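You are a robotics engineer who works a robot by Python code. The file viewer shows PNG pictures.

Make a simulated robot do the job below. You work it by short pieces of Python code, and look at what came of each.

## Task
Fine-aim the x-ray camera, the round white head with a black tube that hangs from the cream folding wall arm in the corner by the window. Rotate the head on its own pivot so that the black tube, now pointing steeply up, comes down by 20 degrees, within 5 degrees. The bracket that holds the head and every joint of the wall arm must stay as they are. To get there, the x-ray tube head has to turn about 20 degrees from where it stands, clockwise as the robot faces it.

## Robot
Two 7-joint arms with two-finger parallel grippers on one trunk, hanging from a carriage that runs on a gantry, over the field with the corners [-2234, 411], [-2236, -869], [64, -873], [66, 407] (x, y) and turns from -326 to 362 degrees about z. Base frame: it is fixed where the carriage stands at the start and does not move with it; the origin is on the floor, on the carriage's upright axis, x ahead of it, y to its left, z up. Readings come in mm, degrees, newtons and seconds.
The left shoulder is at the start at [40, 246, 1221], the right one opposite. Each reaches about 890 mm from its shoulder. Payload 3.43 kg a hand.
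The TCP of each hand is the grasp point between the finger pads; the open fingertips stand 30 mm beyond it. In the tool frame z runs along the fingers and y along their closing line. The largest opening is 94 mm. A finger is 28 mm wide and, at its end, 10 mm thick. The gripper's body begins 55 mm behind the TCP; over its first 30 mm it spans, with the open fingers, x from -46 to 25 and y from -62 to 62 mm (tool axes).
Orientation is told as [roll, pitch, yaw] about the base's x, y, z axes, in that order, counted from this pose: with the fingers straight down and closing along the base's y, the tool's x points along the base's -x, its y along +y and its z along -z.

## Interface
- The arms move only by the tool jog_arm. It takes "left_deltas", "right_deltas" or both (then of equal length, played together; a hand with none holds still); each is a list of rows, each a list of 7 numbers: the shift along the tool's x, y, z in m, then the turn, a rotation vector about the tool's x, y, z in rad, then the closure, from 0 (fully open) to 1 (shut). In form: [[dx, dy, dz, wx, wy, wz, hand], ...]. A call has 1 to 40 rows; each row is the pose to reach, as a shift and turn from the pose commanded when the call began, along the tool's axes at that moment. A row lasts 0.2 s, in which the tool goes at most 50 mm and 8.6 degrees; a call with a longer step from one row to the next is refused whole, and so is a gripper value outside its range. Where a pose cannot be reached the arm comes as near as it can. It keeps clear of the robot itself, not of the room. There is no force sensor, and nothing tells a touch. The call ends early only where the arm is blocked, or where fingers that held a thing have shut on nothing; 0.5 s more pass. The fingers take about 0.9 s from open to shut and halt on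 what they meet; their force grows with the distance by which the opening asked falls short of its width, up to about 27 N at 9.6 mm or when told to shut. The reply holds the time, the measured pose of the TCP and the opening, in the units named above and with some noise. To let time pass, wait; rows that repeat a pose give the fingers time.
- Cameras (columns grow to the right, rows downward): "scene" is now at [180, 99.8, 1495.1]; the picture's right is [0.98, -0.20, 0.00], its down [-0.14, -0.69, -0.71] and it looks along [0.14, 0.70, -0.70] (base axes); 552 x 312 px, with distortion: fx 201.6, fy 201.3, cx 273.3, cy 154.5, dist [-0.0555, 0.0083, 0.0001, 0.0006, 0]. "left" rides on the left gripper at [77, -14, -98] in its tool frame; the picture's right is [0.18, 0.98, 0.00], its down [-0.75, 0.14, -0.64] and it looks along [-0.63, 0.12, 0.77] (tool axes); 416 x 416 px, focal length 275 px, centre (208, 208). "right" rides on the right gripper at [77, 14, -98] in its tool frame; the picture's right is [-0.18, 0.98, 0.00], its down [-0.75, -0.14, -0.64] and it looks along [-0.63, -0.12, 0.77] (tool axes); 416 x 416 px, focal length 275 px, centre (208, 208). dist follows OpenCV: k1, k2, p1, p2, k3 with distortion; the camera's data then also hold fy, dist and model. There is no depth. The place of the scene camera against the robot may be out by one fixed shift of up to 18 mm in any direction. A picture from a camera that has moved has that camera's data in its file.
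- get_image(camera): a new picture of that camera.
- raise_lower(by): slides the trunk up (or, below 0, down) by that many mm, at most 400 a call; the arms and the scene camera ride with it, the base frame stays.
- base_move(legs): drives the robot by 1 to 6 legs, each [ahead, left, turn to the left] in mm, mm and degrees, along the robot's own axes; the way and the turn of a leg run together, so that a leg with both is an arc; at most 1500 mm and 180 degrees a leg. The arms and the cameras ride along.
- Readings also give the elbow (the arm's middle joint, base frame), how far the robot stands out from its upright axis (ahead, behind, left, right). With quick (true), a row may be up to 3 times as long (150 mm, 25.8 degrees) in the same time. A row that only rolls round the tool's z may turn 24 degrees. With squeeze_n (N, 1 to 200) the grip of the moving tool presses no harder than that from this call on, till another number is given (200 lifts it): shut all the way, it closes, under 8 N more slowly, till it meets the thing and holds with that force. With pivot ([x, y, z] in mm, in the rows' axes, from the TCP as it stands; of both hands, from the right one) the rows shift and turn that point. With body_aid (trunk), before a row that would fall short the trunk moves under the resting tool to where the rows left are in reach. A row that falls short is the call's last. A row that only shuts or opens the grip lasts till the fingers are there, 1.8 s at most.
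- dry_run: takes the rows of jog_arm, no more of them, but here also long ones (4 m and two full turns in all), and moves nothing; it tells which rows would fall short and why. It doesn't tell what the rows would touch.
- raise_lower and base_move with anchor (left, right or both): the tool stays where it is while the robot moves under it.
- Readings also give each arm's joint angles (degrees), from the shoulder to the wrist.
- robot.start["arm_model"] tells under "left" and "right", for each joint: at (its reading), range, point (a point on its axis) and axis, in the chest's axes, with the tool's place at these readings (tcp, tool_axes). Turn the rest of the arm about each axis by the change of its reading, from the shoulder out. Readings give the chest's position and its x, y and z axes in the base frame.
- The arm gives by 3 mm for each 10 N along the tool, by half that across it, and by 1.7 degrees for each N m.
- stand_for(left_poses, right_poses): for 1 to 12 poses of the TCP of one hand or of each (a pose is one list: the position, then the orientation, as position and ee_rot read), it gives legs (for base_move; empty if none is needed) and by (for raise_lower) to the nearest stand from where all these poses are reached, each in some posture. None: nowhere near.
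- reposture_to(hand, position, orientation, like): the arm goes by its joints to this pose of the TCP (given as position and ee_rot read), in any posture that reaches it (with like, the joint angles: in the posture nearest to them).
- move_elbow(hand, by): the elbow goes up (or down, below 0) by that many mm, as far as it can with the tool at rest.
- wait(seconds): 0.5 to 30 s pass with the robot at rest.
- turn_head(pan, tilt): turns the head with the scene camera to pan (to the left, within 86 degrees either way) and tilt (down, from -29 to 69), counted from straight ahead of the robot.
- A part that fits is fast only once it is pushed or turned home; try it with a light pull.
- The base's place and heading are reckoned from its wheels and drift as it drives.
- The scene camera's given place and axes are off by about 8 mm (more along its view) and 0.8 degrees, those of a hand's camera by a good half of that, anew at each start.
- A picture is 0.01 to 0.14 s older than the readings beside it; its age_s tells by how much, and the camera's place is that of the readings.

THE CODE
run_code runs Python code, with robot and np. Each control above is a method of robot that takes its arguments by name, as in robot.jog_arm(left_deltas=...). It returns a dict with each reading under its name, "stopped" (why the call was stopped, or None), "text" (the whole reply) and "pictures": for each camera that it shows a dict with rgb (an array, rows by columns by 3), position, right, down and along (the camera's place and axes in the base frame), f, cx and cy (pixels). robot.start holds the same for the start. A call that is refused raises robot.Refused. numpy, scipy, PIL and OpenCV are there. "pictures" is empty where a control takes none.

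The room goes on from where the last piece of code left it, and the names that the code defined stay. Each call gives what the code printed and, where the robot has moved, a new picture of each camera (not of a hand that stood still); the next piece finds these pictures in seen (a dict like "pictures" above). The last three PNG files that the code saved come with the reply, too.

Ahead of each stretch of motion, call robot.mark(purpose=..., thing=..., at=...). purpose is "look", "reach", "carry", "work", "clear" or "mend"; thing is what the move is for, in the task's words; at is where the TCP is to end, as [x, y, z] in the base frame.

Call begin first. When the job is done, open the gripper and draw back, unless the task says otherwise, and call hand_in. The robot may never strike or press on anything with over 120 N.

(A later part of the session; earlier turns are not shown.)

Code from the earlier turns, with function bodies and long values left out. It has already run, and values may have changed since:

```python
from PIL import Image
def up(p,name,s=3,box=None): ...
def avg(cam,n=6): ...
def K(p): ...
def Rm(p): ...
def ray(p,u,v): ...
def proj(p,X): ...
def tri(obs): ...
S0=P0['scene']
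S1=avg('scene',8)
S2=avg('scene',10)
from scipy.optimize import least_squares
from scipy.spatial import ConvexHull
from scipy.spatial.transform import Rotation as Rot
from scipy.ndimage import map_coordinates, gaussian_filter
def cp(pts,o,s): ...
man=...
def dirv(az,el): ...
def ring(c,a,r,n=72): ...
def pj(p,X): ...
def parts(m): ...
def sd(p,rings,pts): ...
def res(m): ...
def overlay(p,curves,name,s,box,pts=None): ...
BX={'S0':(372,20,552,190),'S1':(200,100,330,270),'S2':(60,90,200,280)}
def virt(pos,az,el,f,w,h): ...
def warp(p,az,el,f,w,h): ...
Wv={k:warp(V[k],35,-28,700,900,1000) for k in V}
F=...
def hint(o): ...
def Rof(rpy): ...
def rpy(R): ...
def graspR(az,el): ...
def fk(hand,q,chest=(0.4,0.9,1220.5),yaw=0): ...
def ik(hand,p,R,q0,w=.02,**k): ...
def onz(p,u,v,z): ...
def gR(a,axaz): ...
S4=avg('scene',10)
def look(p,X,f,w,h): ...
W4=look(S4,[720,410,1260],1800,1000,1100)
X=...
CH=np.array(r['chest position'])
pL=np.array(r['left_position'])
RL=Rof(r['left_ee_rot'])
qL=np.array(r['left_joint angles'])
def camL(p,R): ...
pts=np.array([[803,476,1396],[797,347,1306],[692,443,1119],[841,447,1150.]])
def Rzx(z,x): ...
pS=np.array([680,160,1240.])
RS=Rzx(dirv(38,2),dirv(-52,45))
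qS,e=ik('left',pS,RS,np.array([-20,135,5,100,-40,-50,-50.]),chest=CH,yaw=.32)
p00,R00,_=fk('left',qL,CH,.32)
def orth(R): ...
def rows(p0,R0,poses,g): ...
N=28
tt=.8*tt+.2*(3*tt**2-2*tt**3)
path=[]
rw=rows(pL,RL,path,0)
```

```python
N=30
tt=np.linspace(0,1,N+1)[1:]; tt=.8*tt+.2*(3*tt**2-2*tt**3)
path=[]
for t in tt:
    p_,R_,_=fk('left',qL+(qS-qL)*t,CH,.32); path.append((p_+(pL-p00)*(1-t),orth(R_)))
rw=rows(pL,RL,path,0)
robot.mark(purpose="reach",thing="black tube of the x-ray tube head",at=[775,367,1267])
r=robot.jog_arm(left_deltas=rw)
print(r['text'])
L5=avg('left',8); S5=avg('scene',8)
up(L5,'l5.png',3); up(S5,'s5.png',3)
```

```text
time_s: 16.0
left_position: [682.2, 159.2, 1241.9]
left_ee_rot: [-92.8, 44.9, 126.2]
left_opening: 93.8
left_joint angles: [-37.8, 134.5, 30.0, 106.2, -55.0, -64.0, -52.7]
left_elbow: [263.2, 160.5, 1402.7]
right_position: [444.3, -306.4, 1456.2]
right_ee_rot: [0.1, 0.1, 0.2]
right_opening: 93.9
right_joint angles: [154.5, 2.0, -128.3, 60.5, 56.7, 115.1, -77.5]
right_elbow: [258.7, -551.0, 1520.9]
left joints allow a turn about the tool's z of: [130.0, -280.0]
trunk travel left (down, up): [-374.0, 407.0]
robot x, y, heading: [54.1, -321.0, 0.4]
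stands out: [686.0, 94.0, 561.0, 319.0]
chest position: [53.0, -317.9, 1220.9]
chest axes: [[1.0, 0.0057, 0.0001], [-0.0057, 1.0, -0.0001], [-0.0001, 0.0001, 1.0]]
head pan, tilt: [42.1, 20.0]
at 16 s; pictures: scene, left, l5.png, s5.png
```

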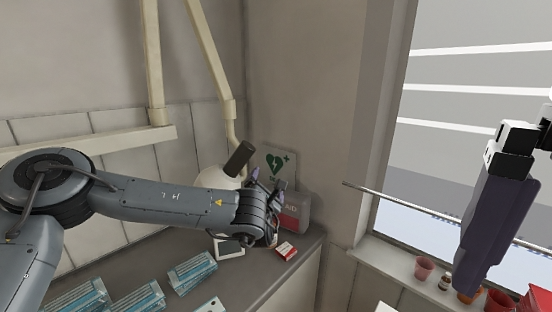

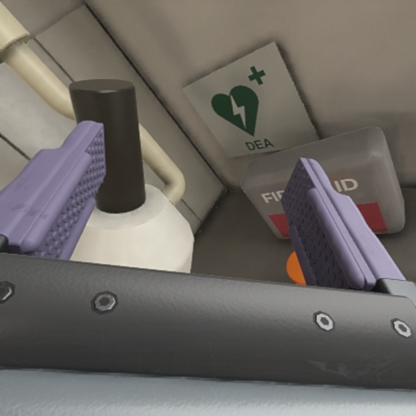

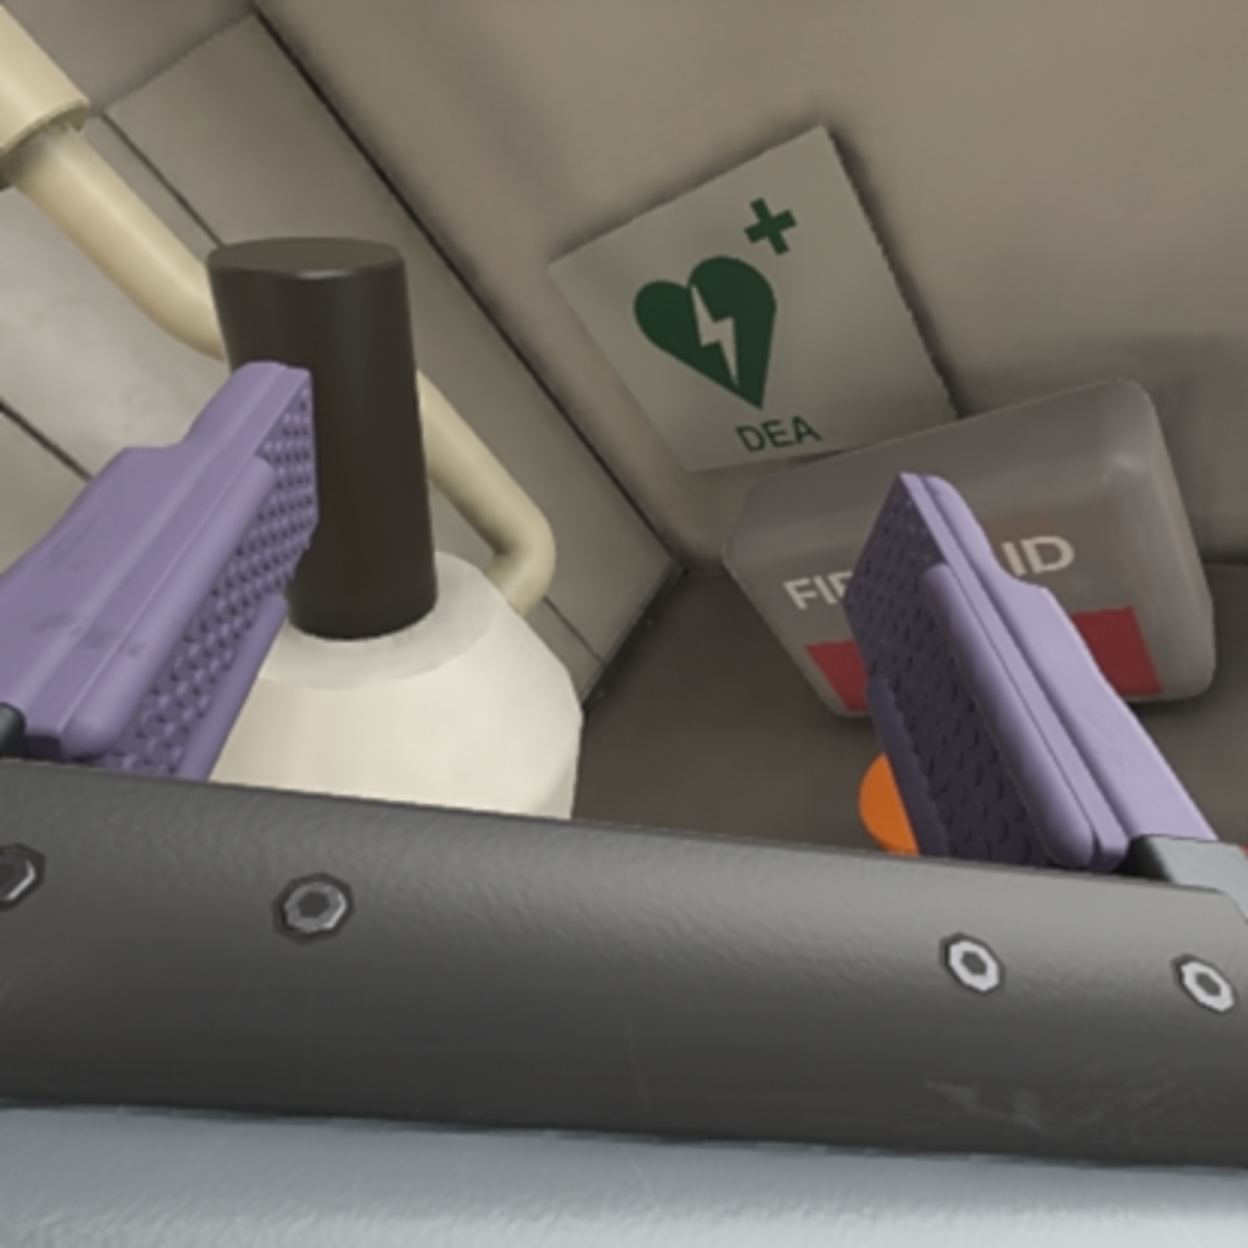

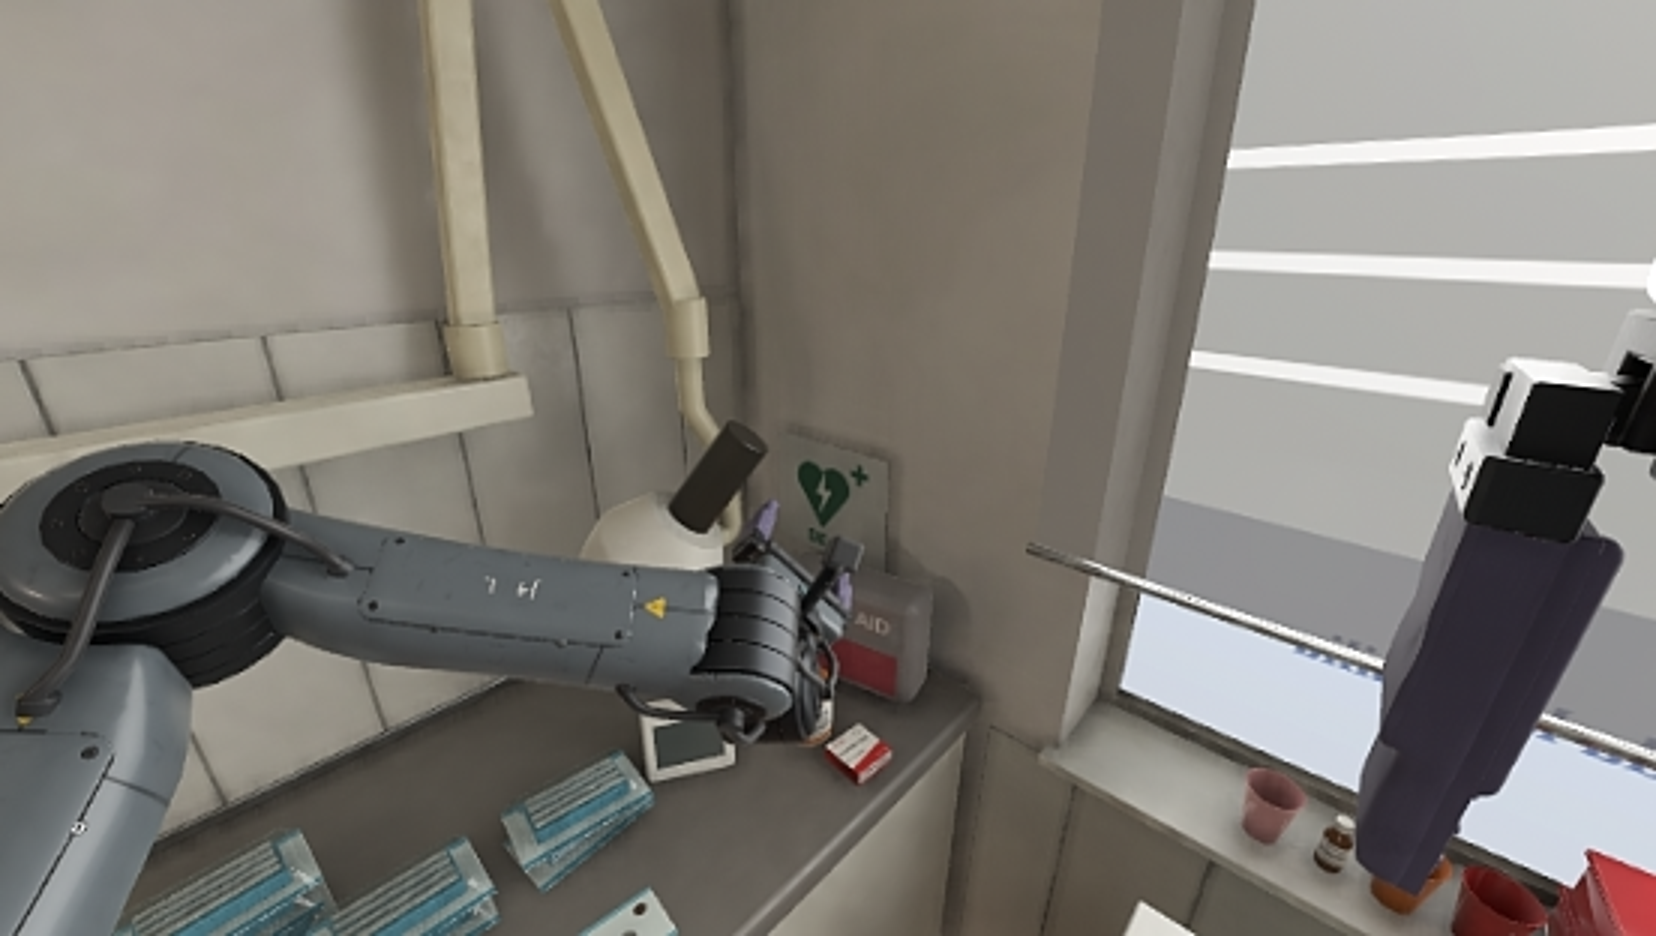

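```python
W5=look(L5,[790,420,1240],1200,1000,1100); Image.fromarray(W5['rgb']).save('l5w.png')
Wb={k:look(p,[1050,380,1030],f,500,700) for k,p,f in [('S0',S0,1300),('S1',S1,1300),('S4',S4,1400),('L5',L5,720)]}
Image.fromarray(np.hstack([w['rgb'] for w in Wb.values()])).save('b.png')
```

```text
at 16 s; pictures: l5w.png, b.png
```

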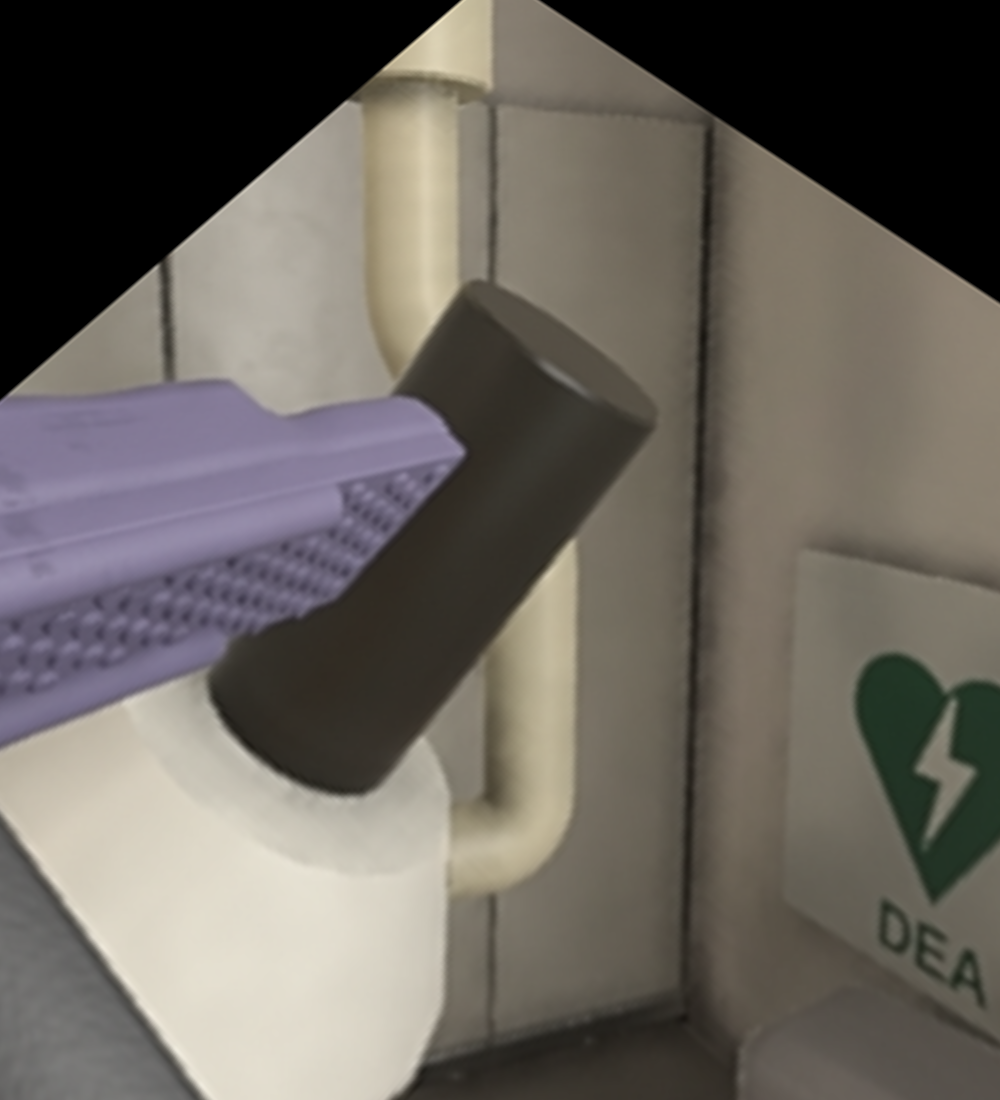

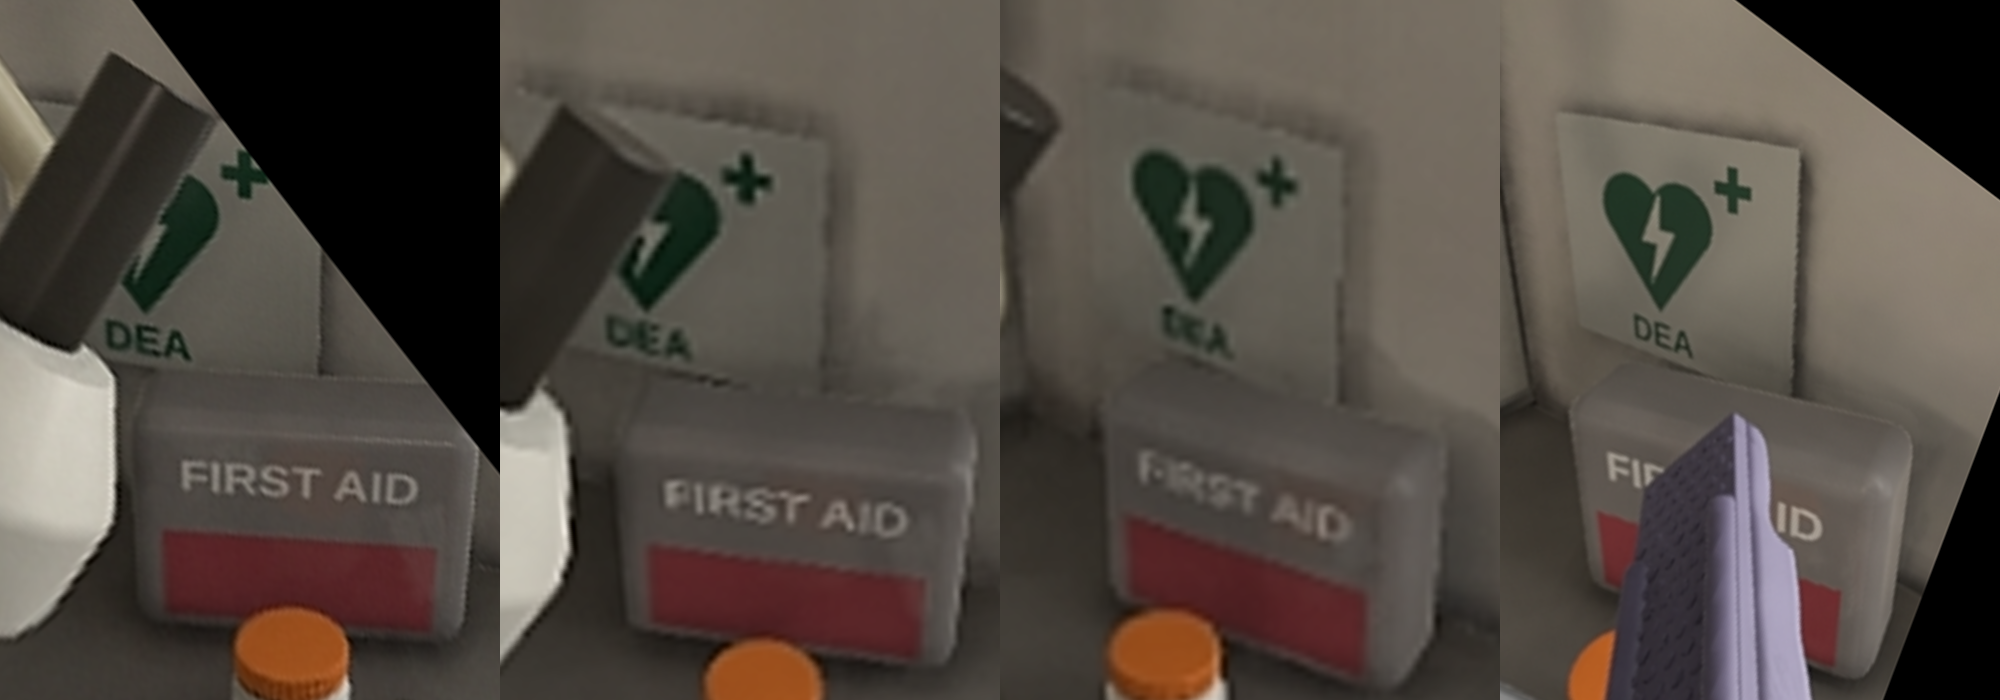

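```python
V={'S0':S0,'S1':S1,'S2':S2,'S4':S4,'L5':L5}
def raw(w,k,pts):
    pts=np.atleast_2d(np.array(pts,float)); D=np.c_[(pts[:,0]-w['cx'])/w['f'],(pts[:,1]-w['cy'])/w['f'],np.ones(len(pts))]@Rm(w)
    return pj(V[k],V[k]['position']+1000*D)
PT={}
B={'cross':[(245,174),(246,178),(276,182),(233,190)],'ht':[(144,313),(145,312),(193,303),(160,312)],'redTL':[(163,530),(147,544),(125,515),(97,511)],
'redTR':[(437,548),(426,578),(367,594),(341,591)],'redBR':[(432,628),(420,657),(365,676),(335,667)],'redBL':[(167,611),(151,623),(130,594),(107,581)],
'DD':[(403,490),(394,520),(337,524),(308,524)],'E':[(147,340),(148,338),(196,333),(163,335)]}
for n,l in B.items(): PT[n]={k:raw(Wb[k],k,uv)[0] for k,uv in zip(['S0','S1','S4','L5'],l)}
for n in ['scrTR','scrTL','scrBR','boxB','boxT','boxC','redTL','redBR','beamB','corner','pan1','pan2','rod']:
    for k,uv in zip(['S0','S1','S2'],F[n]):
        if uv and k not in PT.setdefault(n,{}): PT[n][k]=raw(Wv[k],k,uv)[0]
PT['beamB']['S4']=raw(W4,'S4',(139,356))[0]
for n,uv in {'boxB':(861,783),'rod':(1032,546),'pan1':(571,309),'scrTR':(719,715),'scrBR':(723,755),'boxT':(862,723),'corner':(988,727)}.items(): PT[n]['S4']=np.array(uv)/3
PT['pan2']['L5']=raw(W5,'L5',(493,106))[0]
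E={k:{} for k in V}
for k in man: E[k]['tube']=man[k]['tube']; E[k]['head']=man[k]['head']
E['S4']['tube']=raw(W4,'S4',[(488,648),(580,530),(668,420),(585,730),(690,615),(782,515),(520,710),(745,435)])
E['S4']['head']=raw(W4,'S4',[(440,600),(360,622),(295,655),(255,720),(220,785),(225,865),(290,955),(370,1005),(460,1024),(540,970),(615,900),(628,800)])
E['L5']['tube']=raw(W5,'L5',[(650,432),(570,540),(490,645),(420,737),(380,788),(462,290),(430,340),(400,385),(225,652),(212,675),(500,286),(560,317),(620,365),(650,398),(222,725),(260,762),(300,786),(345,796)])
E['L5']['head']=raw(W5,'L5',[(435,755),(449,810),(447,900),(444,1000),(425,1055)])
E['L5']['cap']=raw(W5,'L5',[(490,320),(550,372),(610,412)])
E['S4']['cap']=raw(W4,'S4',[(690,462),(735,495)])
E['S2']['cap']=cp([(1000,484),(1050,503)],(0,80),6)
E['S1']['cap']=cp([(720,563),(750,587)],(200,100),8)
# upper pipe, lower vertical pipe, bottom pipe
E['L5']['up']=raw(W5,'L5',[(362,120),(365,270),(459,120),(459,270)])
E['S4']['up']=raw(W4,'S4',[(538,235),(541,345),(615,235),(614,345)])
E['S0']['up']=cp([(905,100),(790,275),(1040,115),(915,295)],(372,20),7)
E['S1']['up']=cp([(432,310),(436,440),(512,310),(514,430)],(200,100),8)
E['S2']['up']=cp([(708,325),(738,430),(792,315),(818,410)],(0,80),6)
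E['L5']['lo']=raw(W5,'L5',[(578,570),(576,700),(574,790),(486,670),(485,780)])
E['S4']['lo']=raw(W4,'S4',[(695,630),(692,700)])
E['S2']['lo']=cp([(992,720)],(0,80),6)
E['S0']['lo']=cp([(740,570)],(372,20),7)
E['L5']['bot']=raw(W5,'L5',[(452,802),(472,800),(452,897),(485,894)])
OLD={'S0','S1','S2'}
prior={'sr':(np.zeros(3),.8),'stt':(np.zeros(3),6),'ss':(np.zeros(3),8),'lr':(np.zeros(3),.35),'lt':(np.zeros(3),3),'be':(np.zeros(3),np.array([5,5,.3])),'sf':(np.zeros(1),.3),
 'tb':(np.array([733,405,1192.]),1e3),'td':(np.array([-42,53,140,31.]),1e3),'up':(np.array([803,476,18.]),1e3),'lo':(np.array([841,447.]),1e3)}
def addview(k): prior['n'+k]=(np.zeros(6),np.array([.07]*3+[.5]*3))
for k in V: addview(k)
def addpts():
    for n,o in PT.items():
        if 'p'+n not in prior: prior['p'+n]=(tri([(V[k],*uv) for k,uv in o.items()])[0],1e3)
addpts()
def cam(k,x,p=None):
    p=dict(p or V[k]); R=orth(Rm(p).T); t=np.array(p['position'],float)
    if k[0]=='S':
        t=t+R@x['stt']+x['ss']; R=R@Rot.from_rotvec(np.radians(x['sr'])).as_matrix(); p['f']*=1+x['sf'][0]/100; p['fy']*=1+x['sf'][0]/100
    else:
        t=t+R@x['lt']; R=R@Rot.from_rotvec(np.radians(x['lr'])).as_matrix()
    if 'n'+k in x:
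        R=Rot.from_rotvec(np.radians(x['n'+k][:3])).as_matrix()@R; t=t+x['n'+k][3:]
    if k in OLD:
        Z=Rot.from_euler('z',x['be'][2],degrees=True).as_matrix(); R=Z@R; t=Z@t+np.r_[x['be'][:2],0]
    p.update(position=t,right=R[:,0],down=R[:,1],along=R[:,2]); return p
ez=np.array([0,0,1.])
def shapes(x):
    a=dirv(*x['td'][:2]); L,rt=x['td'][2:]; rp=x['up'][2]
    return dict(tube=[ring(x['tb'],a,rt),ring(x['tb']+a*L,a,rt)],cap=[ring(x['tb']+a*L,a,rt)],
      up=[ring(np.r_[x['up'][:2],z],ez,rp) for z in (1250,1450)],lo=[ring(np.r_[x['lo'],z],ez,rp) for z in (1050,1300)])
def resid(x,det=False):
    out={}; Sh=shapes(x)
    for k in V:
        c=cam(k,x)
        ns=[n for n in PT if k in PT[n]]
        if ns: out[k,'pt']=((pj(c,np.array([x['p'+n] for n in ns]))-np.array([PT[n][k] for n in ns]))/.35).ravel()
        for n in E[k]:
            if n in Sh: out[k,n]=sd(c,Sh[n],E[k][n])/.3
    if det: return out
    return np.concatenate(list(out.values())+[(x[n]-prior[n][0])/prior[n][1] for n in prior])
def solve(x0=None):
    ns=list(prior); sz=np.cumsum([0]+[len(prior[n][0]) for n in ns])
    un=lambda v:{n:v[sz[i]:sz[i+1]] for i,n in enumerate(ns)}
    v0=np.concatenate([x0[n] if x0 and n in x0 else prior[n][0] for n in ns])
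    o=least_squares(lambda v:resid(un(v)),v0,loss='soft_l1',f_scale=2.,x_scale='jac',max_nfev=25)
    return un(o.x),un(np.sqrt(np.diag(np.linalg.inv(o.jac.T@o.jac))))
def report():
    for n in prior:
        if n[0] not in 'pn': print(n,np.round(X[n],2),np.round(SX[n],2))
    print({k:round(float(np.sqrt(np.mean(v**2))),1) for k,v in resid(X,True).items()})
X,SX=solve(); report()
for n in PT: print(n,np.round(X['p'+n]))
```

```text
sr [-0.15 -0.97 -0.47] [0.12 0.23 0.14]
stt [-4.9   0.34  4.8 ] [1.82 3.58 2.66]
ss [-1.58 -3.44 -0.99] [5.36 5.16 4.71]
lr [-0.01  1.12  0.21] [0.22 0.21 0.18]
lt [-0.44 -0.48  0.22] [2.86 2.86 2.92]
be [ 0.39 -2.74  0.08] [2.11 3.7  0.17]
sf [0.29] [0.21]
tb [ 727.72  417.38 1185.7 ] [3.79 5.73 3.45]
td [-47.28  53.56 143.56  32.16] [0.51 0.16 1.78 0.41]
up [791.84 487.3   17.33] [4.32 6.52 0.25]
lo [827.38 457.46] [4.58 6.32]
{('S0', 'pt'): 0.5, ('S0', 'tube'): 1.5, ('S0', 'up'): 1.6, ('S0', 'lo'): 0.5, ('S1', 'pt'): 0.5, ('S1', 'tube'): 0.6, ('S1', 'cap'): 1.4, ('S1', 'up'): 0.4, ('S2', 'pt'): 0.6, ('S2', 'tube'): 1.6, ('S2', 'cap'): 0.8, ('S2', 'up'): 0.8, ('S2', 'lo'): 1.3, ('S4', 'pt'): 0.7, ('S4', 'tube'): 1.2, ('S4', 'cap'): 1.3, ('S4', 'up'): 1.0, ('S4', 'lo'): 0.7, ('L5', 'pt'): 0.3, ('L5', 'tube'): 0.8, ('L5', 'cap'): 1.6, ('L5', 'up'): 0.3, ('L5', 'lo'): 0.3}
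cross [1098.  422. 1141.]
ht [1101.  516. 1002.]
redTL [926. 429. 912.]
redTR [969. 226. 914.]
redBR [966. 224. 840.]
redBL [928. 429. 833.]
DD [965. 254. 963.]
E [1103.  515.  975.]
scrTR [715. 365. 878.]
scrTL [630. 409. 884.]
scrBR [699. 338. 832.]
boxB [807. 165. 818.]
boxT [889. 231. 829.]
boxC [833. 200. 847.]
beamB [ 621.  638. 1309.]
corner [1097.  117.  756.]
pan1 [ 748.  749. 1444.]
pan2 [ 946.  751. 1443.]
rod [1057.   70. 1136.]
at 16 s; pictures: none, as the robot has not moved
```

```python
Cm={k:cam(k,X) for k in V}
a0=dirv(*X['td'][:2])
def headr(h,tb=None,a=None):
    tb=X['tb'] if tb is None else tb; a=a0 if a is None else a
    return [ring(tb+a*s,a,r_) for s,r_ in h.reshape(-1,2)]
h0=np.array([0,56,-72,103,-135,95,-160,50.])
o=least_squares(lambda h:np.concatenate([sd(Cm[k],headr(h),E[k]['head']) for k in V]+[(h-h0)*.01]),h0); H=o.x
print(np.round(H,1),np.sqrt(np.mean(o.fun**2)))
print('wide ring centre',X['tb']+a0*H[2])
def botr(b): 
    d=dirv(b[1],0); c=np.r_[X['lo'],b[0]]; return [ring(c-d*30,d,X['up'][2]),ring(c+d*120,d,X['up'][2])]
for az in (130,140,150,165,180,195):
    o=least_squares(lambda z:sd(Cm['L5'],botr([z[0],az]),E['L5']['bot']),[1130.]); print(az,o.x,np.round(o.fun,2))
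Sh=shapes(X)
cur=headr(H)+Sh['tube']+[ring(np.r_[X['lo'],1128]+dirv(140,0)*s,dirv(140,0),17.3) for s in (20,46,80,110)]
overlay(Cm['L5'],cur,'o1.png',5,(0,0,220,290),np.vstack([E['L5']['tube'],E['L5']['head']]))
overlay(Cm['S4'],cur,'o2.png',11,(180,120,270,220))
overlay(Cm['S0'],cur,'o3.png',6,BX['S0'])
```

```text
[  -6.7   59.1  -70.8   98.5 -136.4   95.  -154.8   81.5] 0.46593010136829743
wide ring centre [ 699.21201534  448.25318671 1128.78725003]
130 [1103.04332348] [-0.38  0.88  1.33 -0.79]
140 [1105.24911441] [-0.13  0.8   1.11 -0.41]
150 [1107.24499122] [ 0.04  0.66  0.84 -0.11]
165 [1110.1492393] [0.19 0.35 0.33 0.23]
180 [1113.31795862] [ 0.21 -0.11 -0.34  0.46]
195 [1117.36605961] [ 0.04 -0.85 -1.36  0.52]
at 16 s; pictures: o1.png, o2.png, o3.png
```

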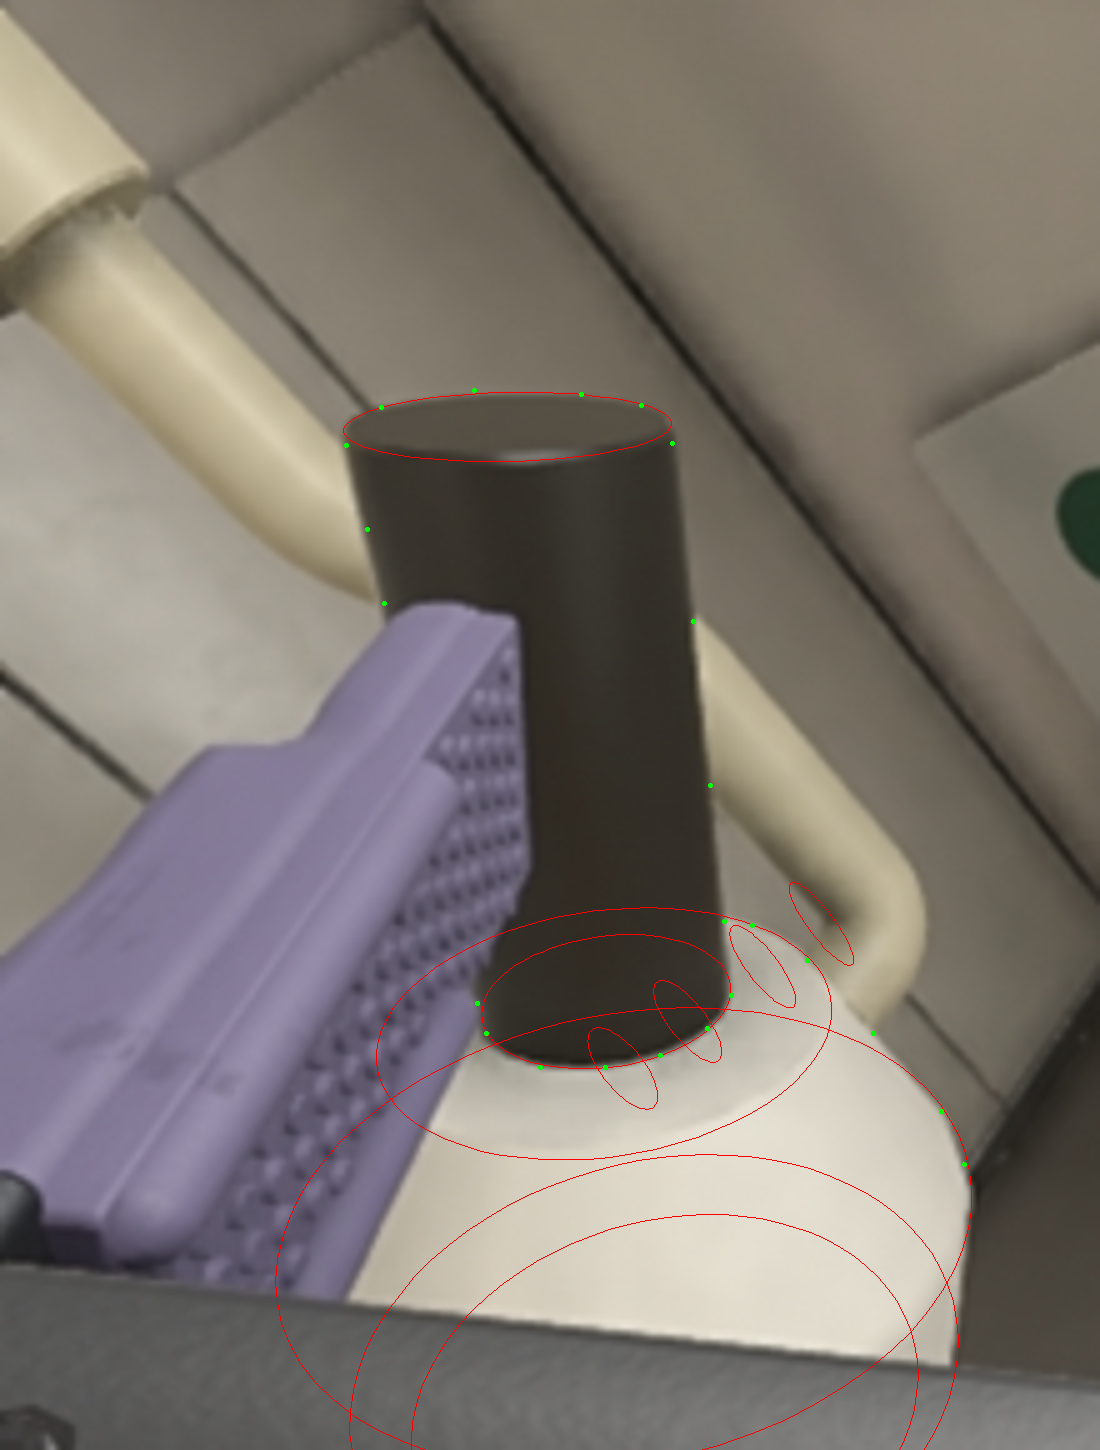

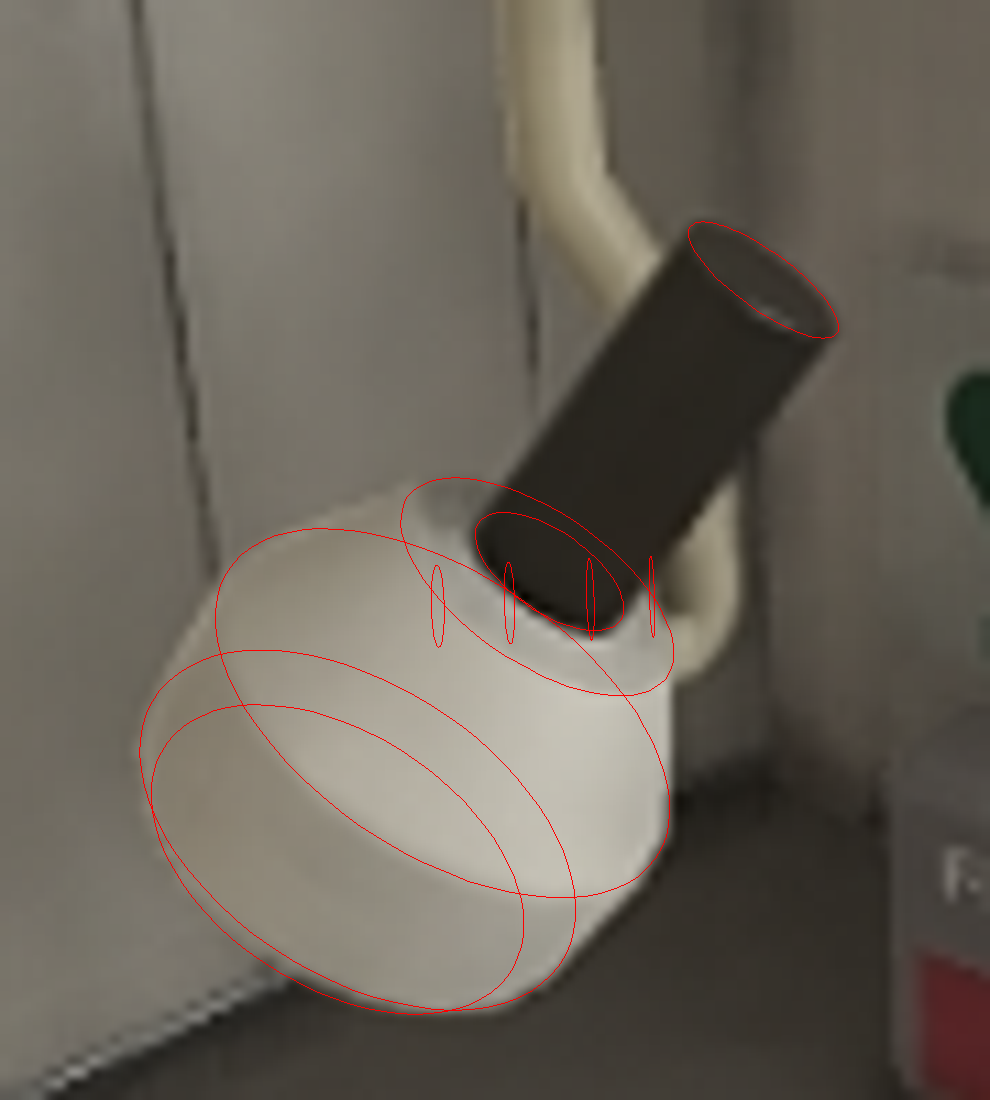

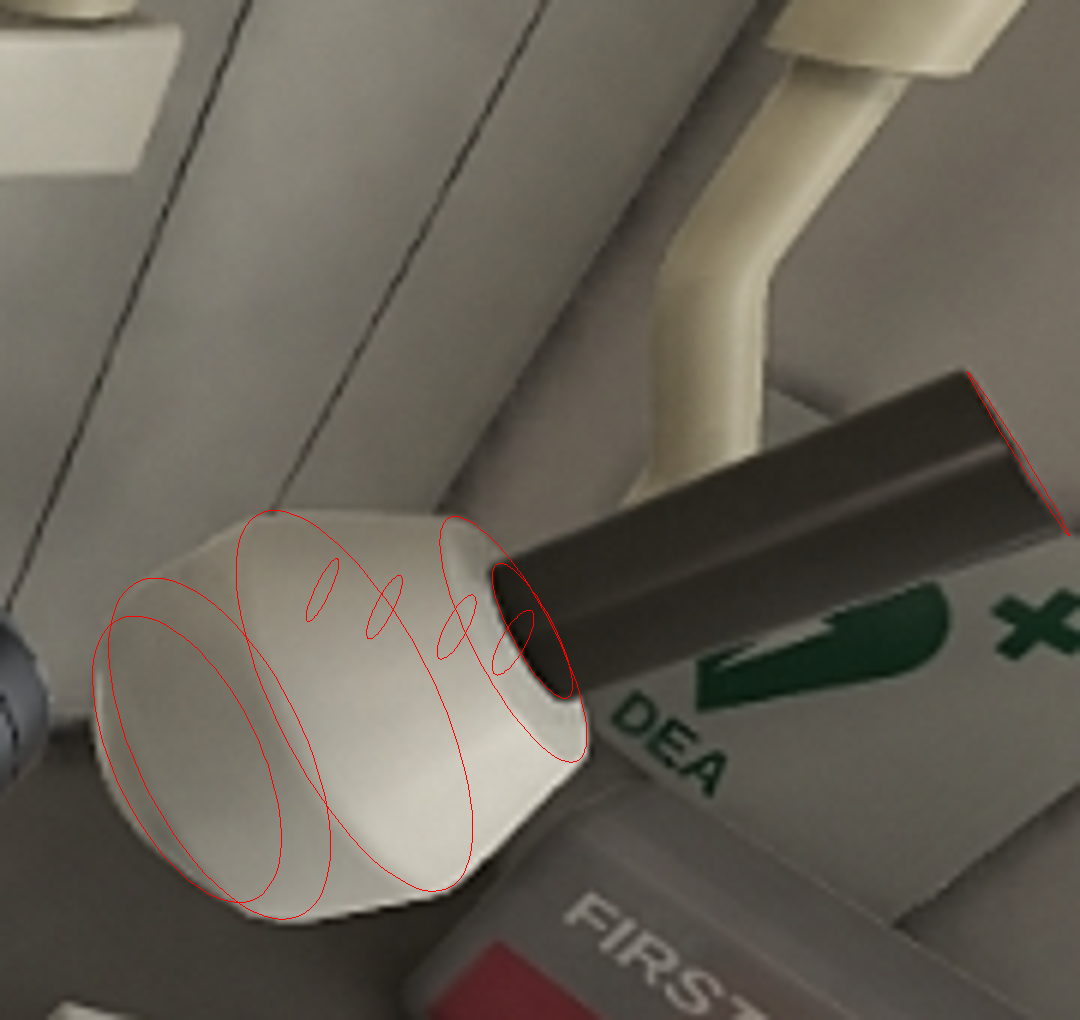

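```python
G=X['tb']+a0*105; Rg=graspR(*X['td'][:2])
def cur(r): return np.array(r['left_position']),Rof(r['left_ee_rot'])
def lin(p0,R0,p1,R1,n):
    w=Rot.from_matrix(R0.T@R1).as_rotvec(); tt=np.linspace(0,1,n+1)[1:]; tt=.5*tt+.5*(3*tt**2-2*tt**3)
    return [(p0+(p1-p0)*t,R0@Rot.from_rotvec(w*t).as_matrix()) for t in tt]
def arc(p0,R0,C,w,angs):
    out=[]
    for t in angs:
        Q=Rot.from_rotvec(w*np.radians(t)).as_matrix(); out.append((C+Q@(p0-C),Q@R0))
    return out
pL,RL=cur(r); pre=G-Rg[:,2]*90; C=X['tb']-a0*88; w0=Rg[:,2]
full=lin(pL,RL,pre,Rg,8)+lin(pre,Rg,G,Rg,4)+arc(G,Rg,C,w0,[5,10,15,20,24])
print(G,C,robot.dry_run(left_deltas=rows(pL,RL,full,0))['text'])
if 'every row' in robot.dry_run(left_deltas=rows(pL,RL,full,0))['text']:
    robot.mark(purpose="reach",thing="black tube of the x-ray tube head",at=list(map(float,G)))
    r=robot.jog_arm(left_deltas=rows(pL,RL,full[:8],0)); print(r['text'])
    L6=avg('left',8); S6=avg('scene',8); up(L6,'l6.png',3); up(S6,'s6.png',3)
```

```text
[ 770.03927907  371.5593317  1270.17419165] [ 692.26108669  455.77985773 1114.9116534 ] every row is in reach
time_s: 18.0
left_position: [703.8, 312.6, 1270.0]
left_ee_rot: [-90.3, 53.6, 132.2]
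left_opening: 93.8
left_joint angles: [-30.3, 132.3, 10.4, 88.9, -24.9, -47.6, -66.2]
left_elbow: [231.9, 175.6, 1406.2]
right_position: [444.2, -306.3, 1456.3]
right_ee_rot: [0.1, 0.1, 0.2]
right_opening: 93.9
right_joint angles: [154.5, 2.0, -128.3, 60.5, 56.7, 115.1, -77.5]
right_elbow: [258.7, -551.0, 1520.9]
left joints allow a turn about the tool's z of: [120.0, -280.0]
trunk travel left (down, up): [-374.0, 407.0]
robot x, y, heading: [54.1, -321.0, 0.4]
stands out: [713.0, 94.0, 688.0, 319.0]
chest position: [52.9, -317.8, 1220.9]
chest axes: [[1.0, 0.0057, 0.0], [-0.0057, 1.0, 0.0], [0.0, 0.0, 1.0]]
head pan, tilt: [42.1, 20.0]
at 18 s; pictures: scene, left, l6.png, s6.png
```

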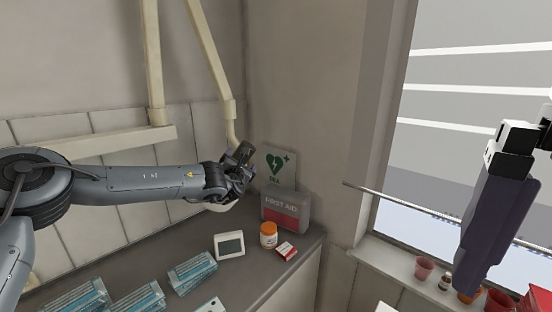

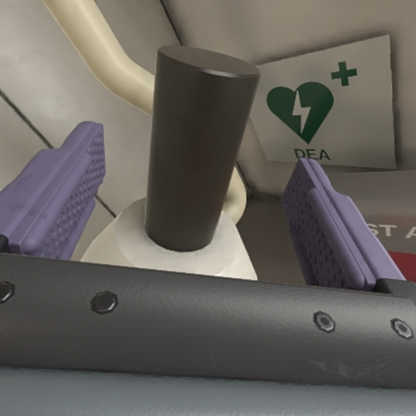

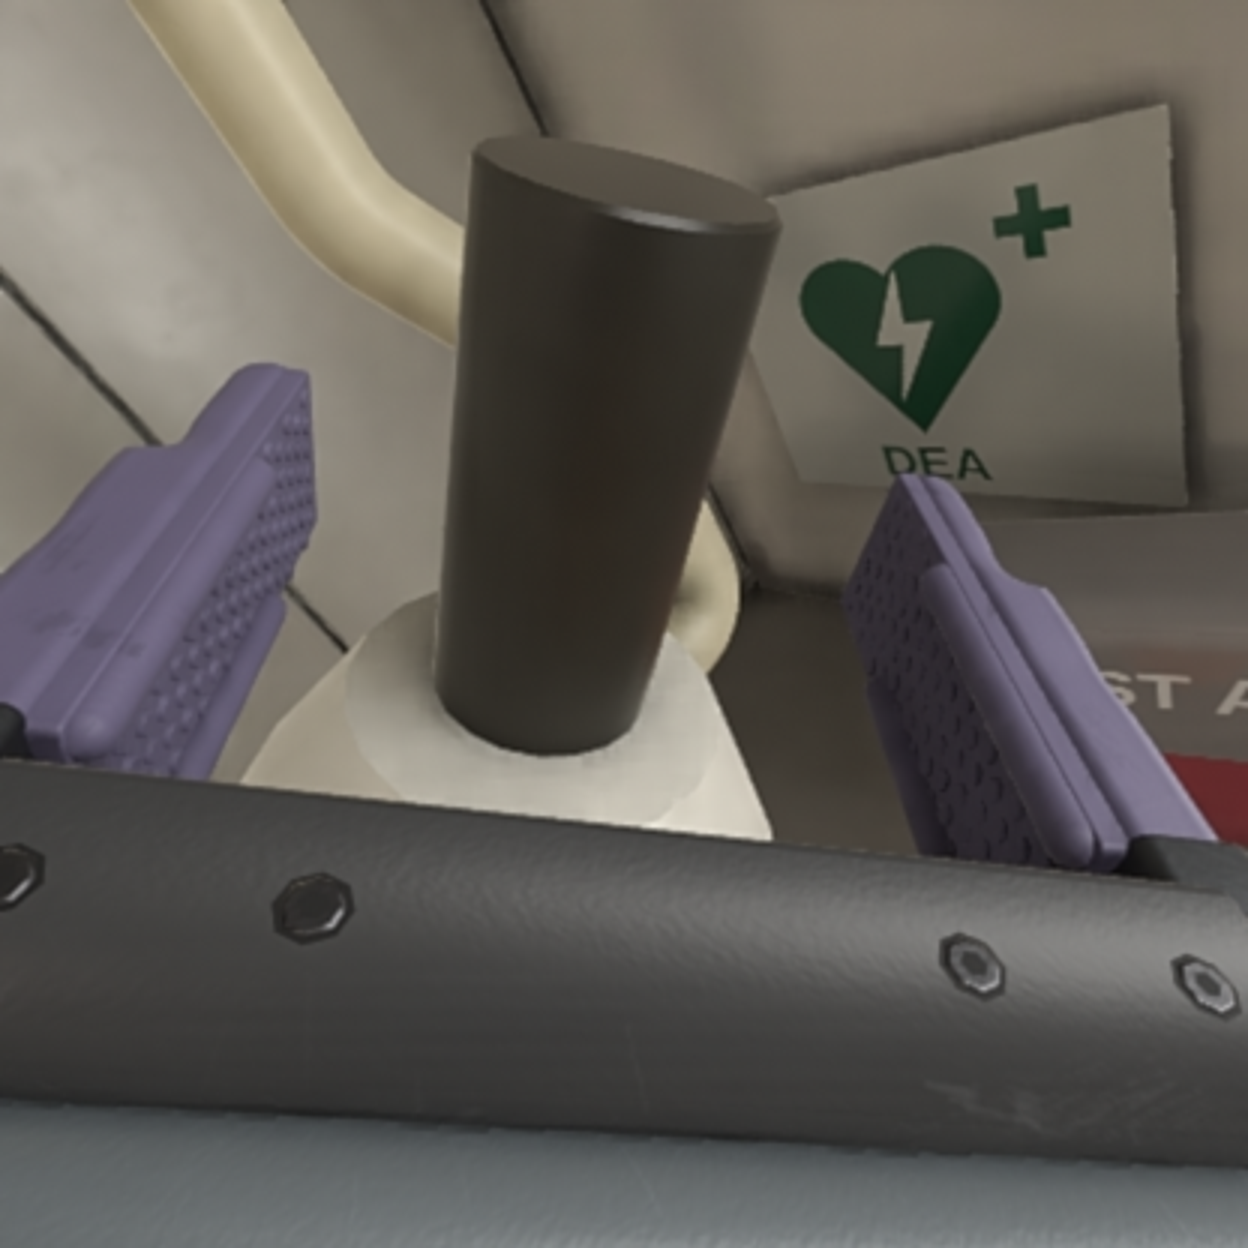

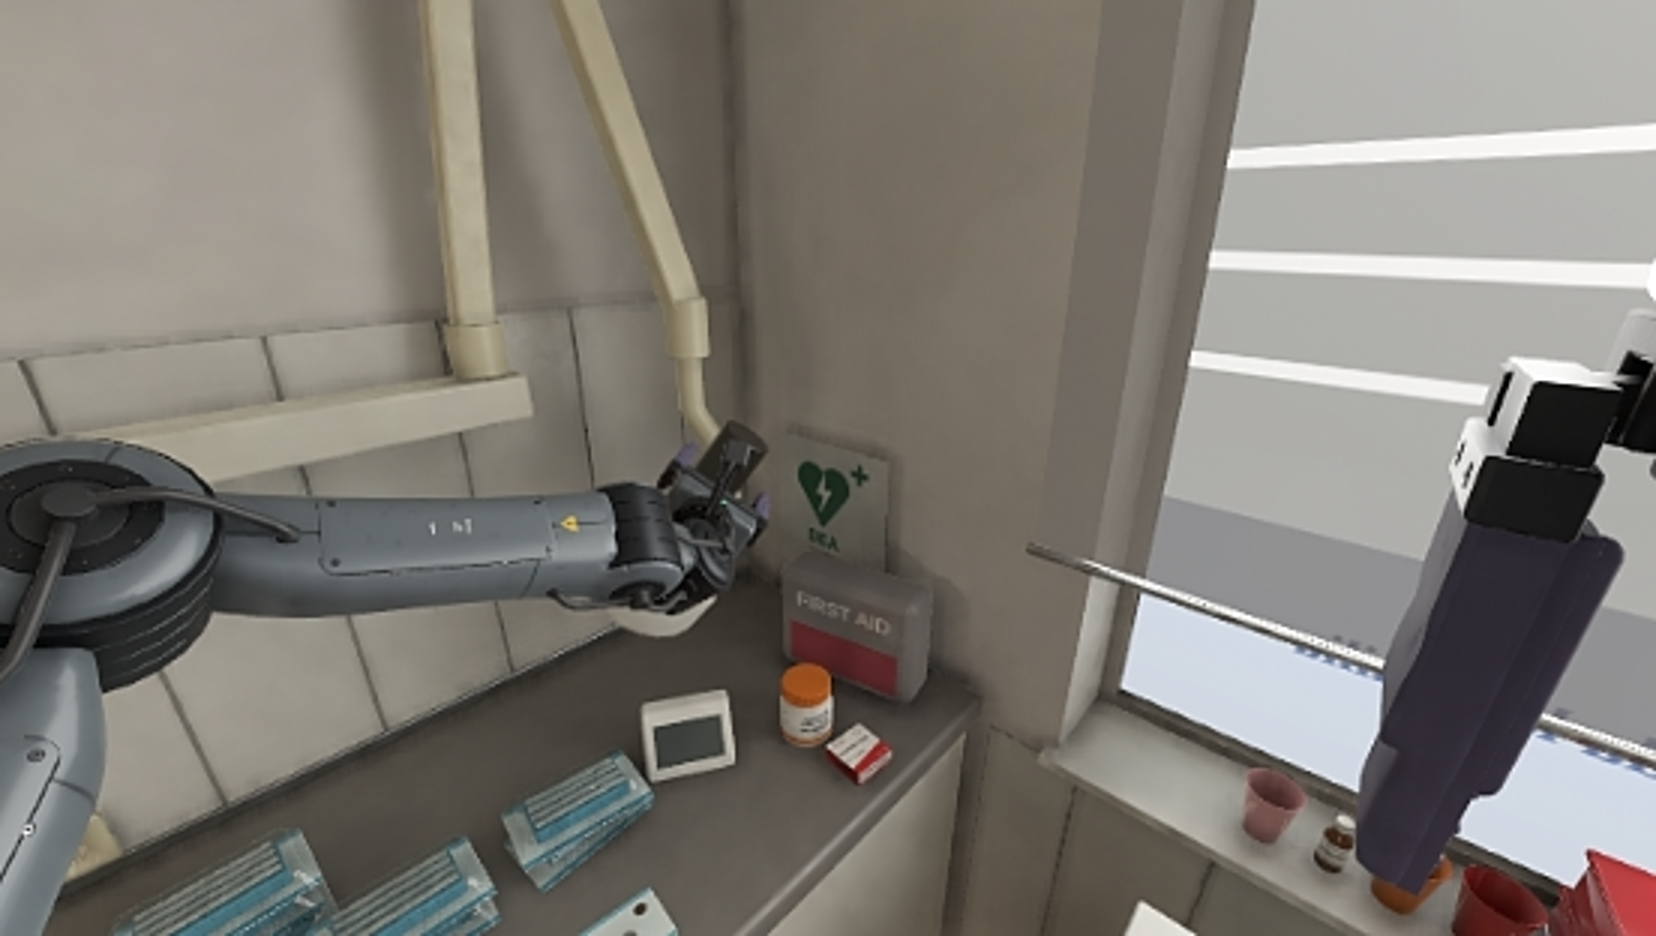

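```python
V['L6']=L6; addview('L6')
def snap(p,pts,nrm,rad=1.6):
    im=gaussian_filter(p['rgb'].astype(float),(.5,.5,0)); ts=np.arange(-rad-1,rad+1.01,.1); out=[];mag=[]
    for q,n in zip(pts,nrm):
        xy=q+np.outer(ts,n)-.5
        v=np.array([map_coordinates(im[...,c],[xy[:,1],xy[:,0]],order=3,mode='nearest',prefilter=False) for c in range(3)])
        g=np.linalg.norm(np.gradient(v,axis=1),axis=0); g[abs(ts)>rad]=0; i=g.argmax(); out.append(q+ts[i]*n); mag.append(g[i]*10)
    return np.array(out),np.array(mag)
def normals(p,rings,pts):
    h=ConvexHull(pj(p,np.vstack(rings))); return h.equations[(pts@h.equations[:,:2].T+h.equations[:,2]).argmax(1),:2]
E['L6']=dict(tube=cp([(470,175),(462,280),(454,400),(446,520),(437,660),(775,245),(750,340),(716,460),(680,580),(645,690),(500,137),(580,141),(660,158),(740,184),(455,718),(500,746),(550,755),(605,745)],(0,0),3),
 cap=cp([(510,177),(560,199),(745,234)],(0,0),3),
 up=cp([(135,10),(200,108),(255,188),(290,10),(330,82),(365,145)],(0,0),3),
 lo=cp([(712,512),(728,545)],(0,0),3),
 head=cp([(425,595),(385,618),(350,650),(315,688),(280,722),(248,772),(680,645),(707,680),(735,745),(762,805),(770,830)],(0,0),3))
for n,uv in {'cross':(1032,221),'ht':(925,433),'E':(937,463)}.items(): PT[n]['L6']=np.array(uv)/3
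PT['sTR']={'L5':np.array([822,125])/3,'L6':np.array([1168,103])/3}
PT['rc']={'L5':np.array([686,569])/3,'L6':np.array([752,582])/3}
addpts()
Sh=shapes(X)
for k in V:
    c=cam(k,X)
    for n in ('tube','up','lo'):
        q,mg=snap(V[k],E[k][n],normals(c,Sh[n],E[k][n]),1.0); ok=np.linalg.norm(q-E[k][n],axis=1)<.9
        E[k][n]=np.where(ok[:,None],q,E[k][n])
p6,R6=cur(r)
FING=cp([(309,372),(903,474),(317,522),(845,598),(8,877),(1206,985),(314,907),(972,964)],(0,0),3)
prior['g1']=(np.array([12,47,30.]),np.array([3,.7,1.5])); prior['g2']=(np.array([-12,47,30.]),np.array([3,.7,1.5]))
prior['g3']=(np.array([25,45,-60.]),np.array([3,30,15])); prior['g4']=(np.array([25.]),30)
resid0=resid
def resid(x,det=False):
    mir=np.array([1,-1,1]); g4=np.array([x['g3'][0],x['g4'][0],x['g3'][2]])
    T=np.array([x['g1']*mir,x['g1'],x['g2']*mir,x['g2'],x['g3']*mir,x['g3'],g4*mir,g4])
    e=((pj(cam('Lx',x,L6),T@R6.T+p6)-FING)/.8).ravel()
    o=resid0(x,det)
    if det: o['fing']=e; return o
    return np.r_[o,e]
X,SX=solve(X); report()
print('tube base in tool',R6.T@(X['tb']-p6),R6.T@dirv(*X['td'][:2]))
```

```text
Traceback (most recent call last):
  File "code23", line 25, in <module>
    q,mg=snap(V[k],E[k][n],normals(c,Sh[n],E[k][n]),1.0); ok=np.linalg.norm(q-E[k][n],axis=1)<.9
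                   ~~~~^^^
KeyError: 'lo'
at 18 s; pictures: none, as the robot has not moved
```

```python
for k in V:
    c=cam(k,X)
    for n in ('tube','up','lo'):
        if n not in E[k]: continue
        q,mg=snap(V[k],E[k][n],normals(c,Sh[n],E[k][n]),1.0); ok=np.linalg.norm(q-E[k][n],axis=1)<.9
        E[k][n]=np.where(ok[:,None],q,E[k][n])
p6,R6=cur(r)
FING=cp([(309,372),(903,474),(317,522),(845,598),(8,877),(1206,985),(314,907),(972,964)],(0,0),3)
prior['g1']=(np.array([12,47,30.]),np.array([3,.7,1.5])); prior['g2']=(np.array([-12,47,30.]),np.array([3,.7,1.5]))
prior['g3']=(np.array([25,45,-60.]),np.array([3,30,15])); prior['g4']=(np.array([25.]),30)
resid0=resid
def resid(x,det=False):
    mir=np.array([1,-1,1]); g4=np.array([x['g3'][0],x['g4'][0],x['g3'][2]])
    T=np.array([x['g1']*mir,x['g1'],x['g2']*mir,x['g2'],x['g3']*mir,x['g3'],g4*mir,g4])
    e=((pj(cam('Lx',x,L6),T@R6.T+p6)-FING)/.8).ravel()
    o=resid0(x,det)
    if det: o['fing']=e; return o
    return np.r_[o,e]
X,SX=solve(X); report()
print('tube base in tool',R6.T@(X['tb']-p6),R6.T@dirv(*X['td'][:2]))
```

```text
sr [-0.11 -0.83 -0.35] [0.11 0.17 0.11]
stt [-3.99  0.08  4.92] [1.72 3.35 2.52]
ss [ 1.67  7.31 -2.86] [3.47 3.67 4.03]
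lr [0.22 0.73 0.17] [0.17 0.13 0.1 ]
lt [ 0.74 -2.37  9.27] [0.45 1.44 2.  ]
be [ 0.19 -0.33 -0.02] [1.93 2.8  0.15]
sf [0.28] [0.2]
tb [ 733.28  428.53 1183.49] [1.62 2.06 1.55]
td [-46.57  53.37 144.25  32.98] [0.34 0.12 0.75 0.19]
up [797.32 496.81  17.67] [1.84 2.49 0.14]
lo [833.02 467.35] [2.07 2.51]
g1 [14.71 47.62 29.26] [1.71 0.63 1.35]
g2 [-12.01  47.5   29.12] [1.75 0.61 1.36]
g3 [ 25.17  38.89 -63.36] [1.81 0.98 1.61]
g4 [21.52] [0.56]
{('S0', 'pt'): 0.5, ('S0', 'tube'): 0.8, ('S0', 'up'): 1.9, ('S0', 'lo'): 0.4, ('S1', 'pt'): 0.5, ('S1', 'tube'): 0.6, ('S1', 'cap'): 1.4, ('S1', 'up'): 0.7, ('S2', 'pt'): 0.6, ('S2', 'tube'): 1.6, ('S2', 'cap'): 0.7, ('S2', 'up'): 0.4, ('S2', 'lo'): 1.5, ('S4', 'pt'): 0.7, ('S4', 'tube'): 1.2, ('S4', 'cap'): 1.1, ('S4', 'up'): 1.2, ('S4', 'lo'): 0.9, ('L5', 'pt'): 0.6, ('L5', 'tube'): 1.3, ('L5', 'cap'): 1.6, ('L5', 'up'): 1.3, ('L5', 'lo'): 0.7, ('L6', 'pt'): 0.6, ('L6', 'tube'): 0.9, ('L6', 'cap'): 1.8, ('L6', 'up'): 2.3, ('L6', 'lo'): 0.9, 'fing': 0.6}
tube base in tool [-108.84039333   -1.33143249   99.72304015] [0.99991021 0.00388494 0.01282492]
at 18 s; pictures: none, as the robot has not moved
```

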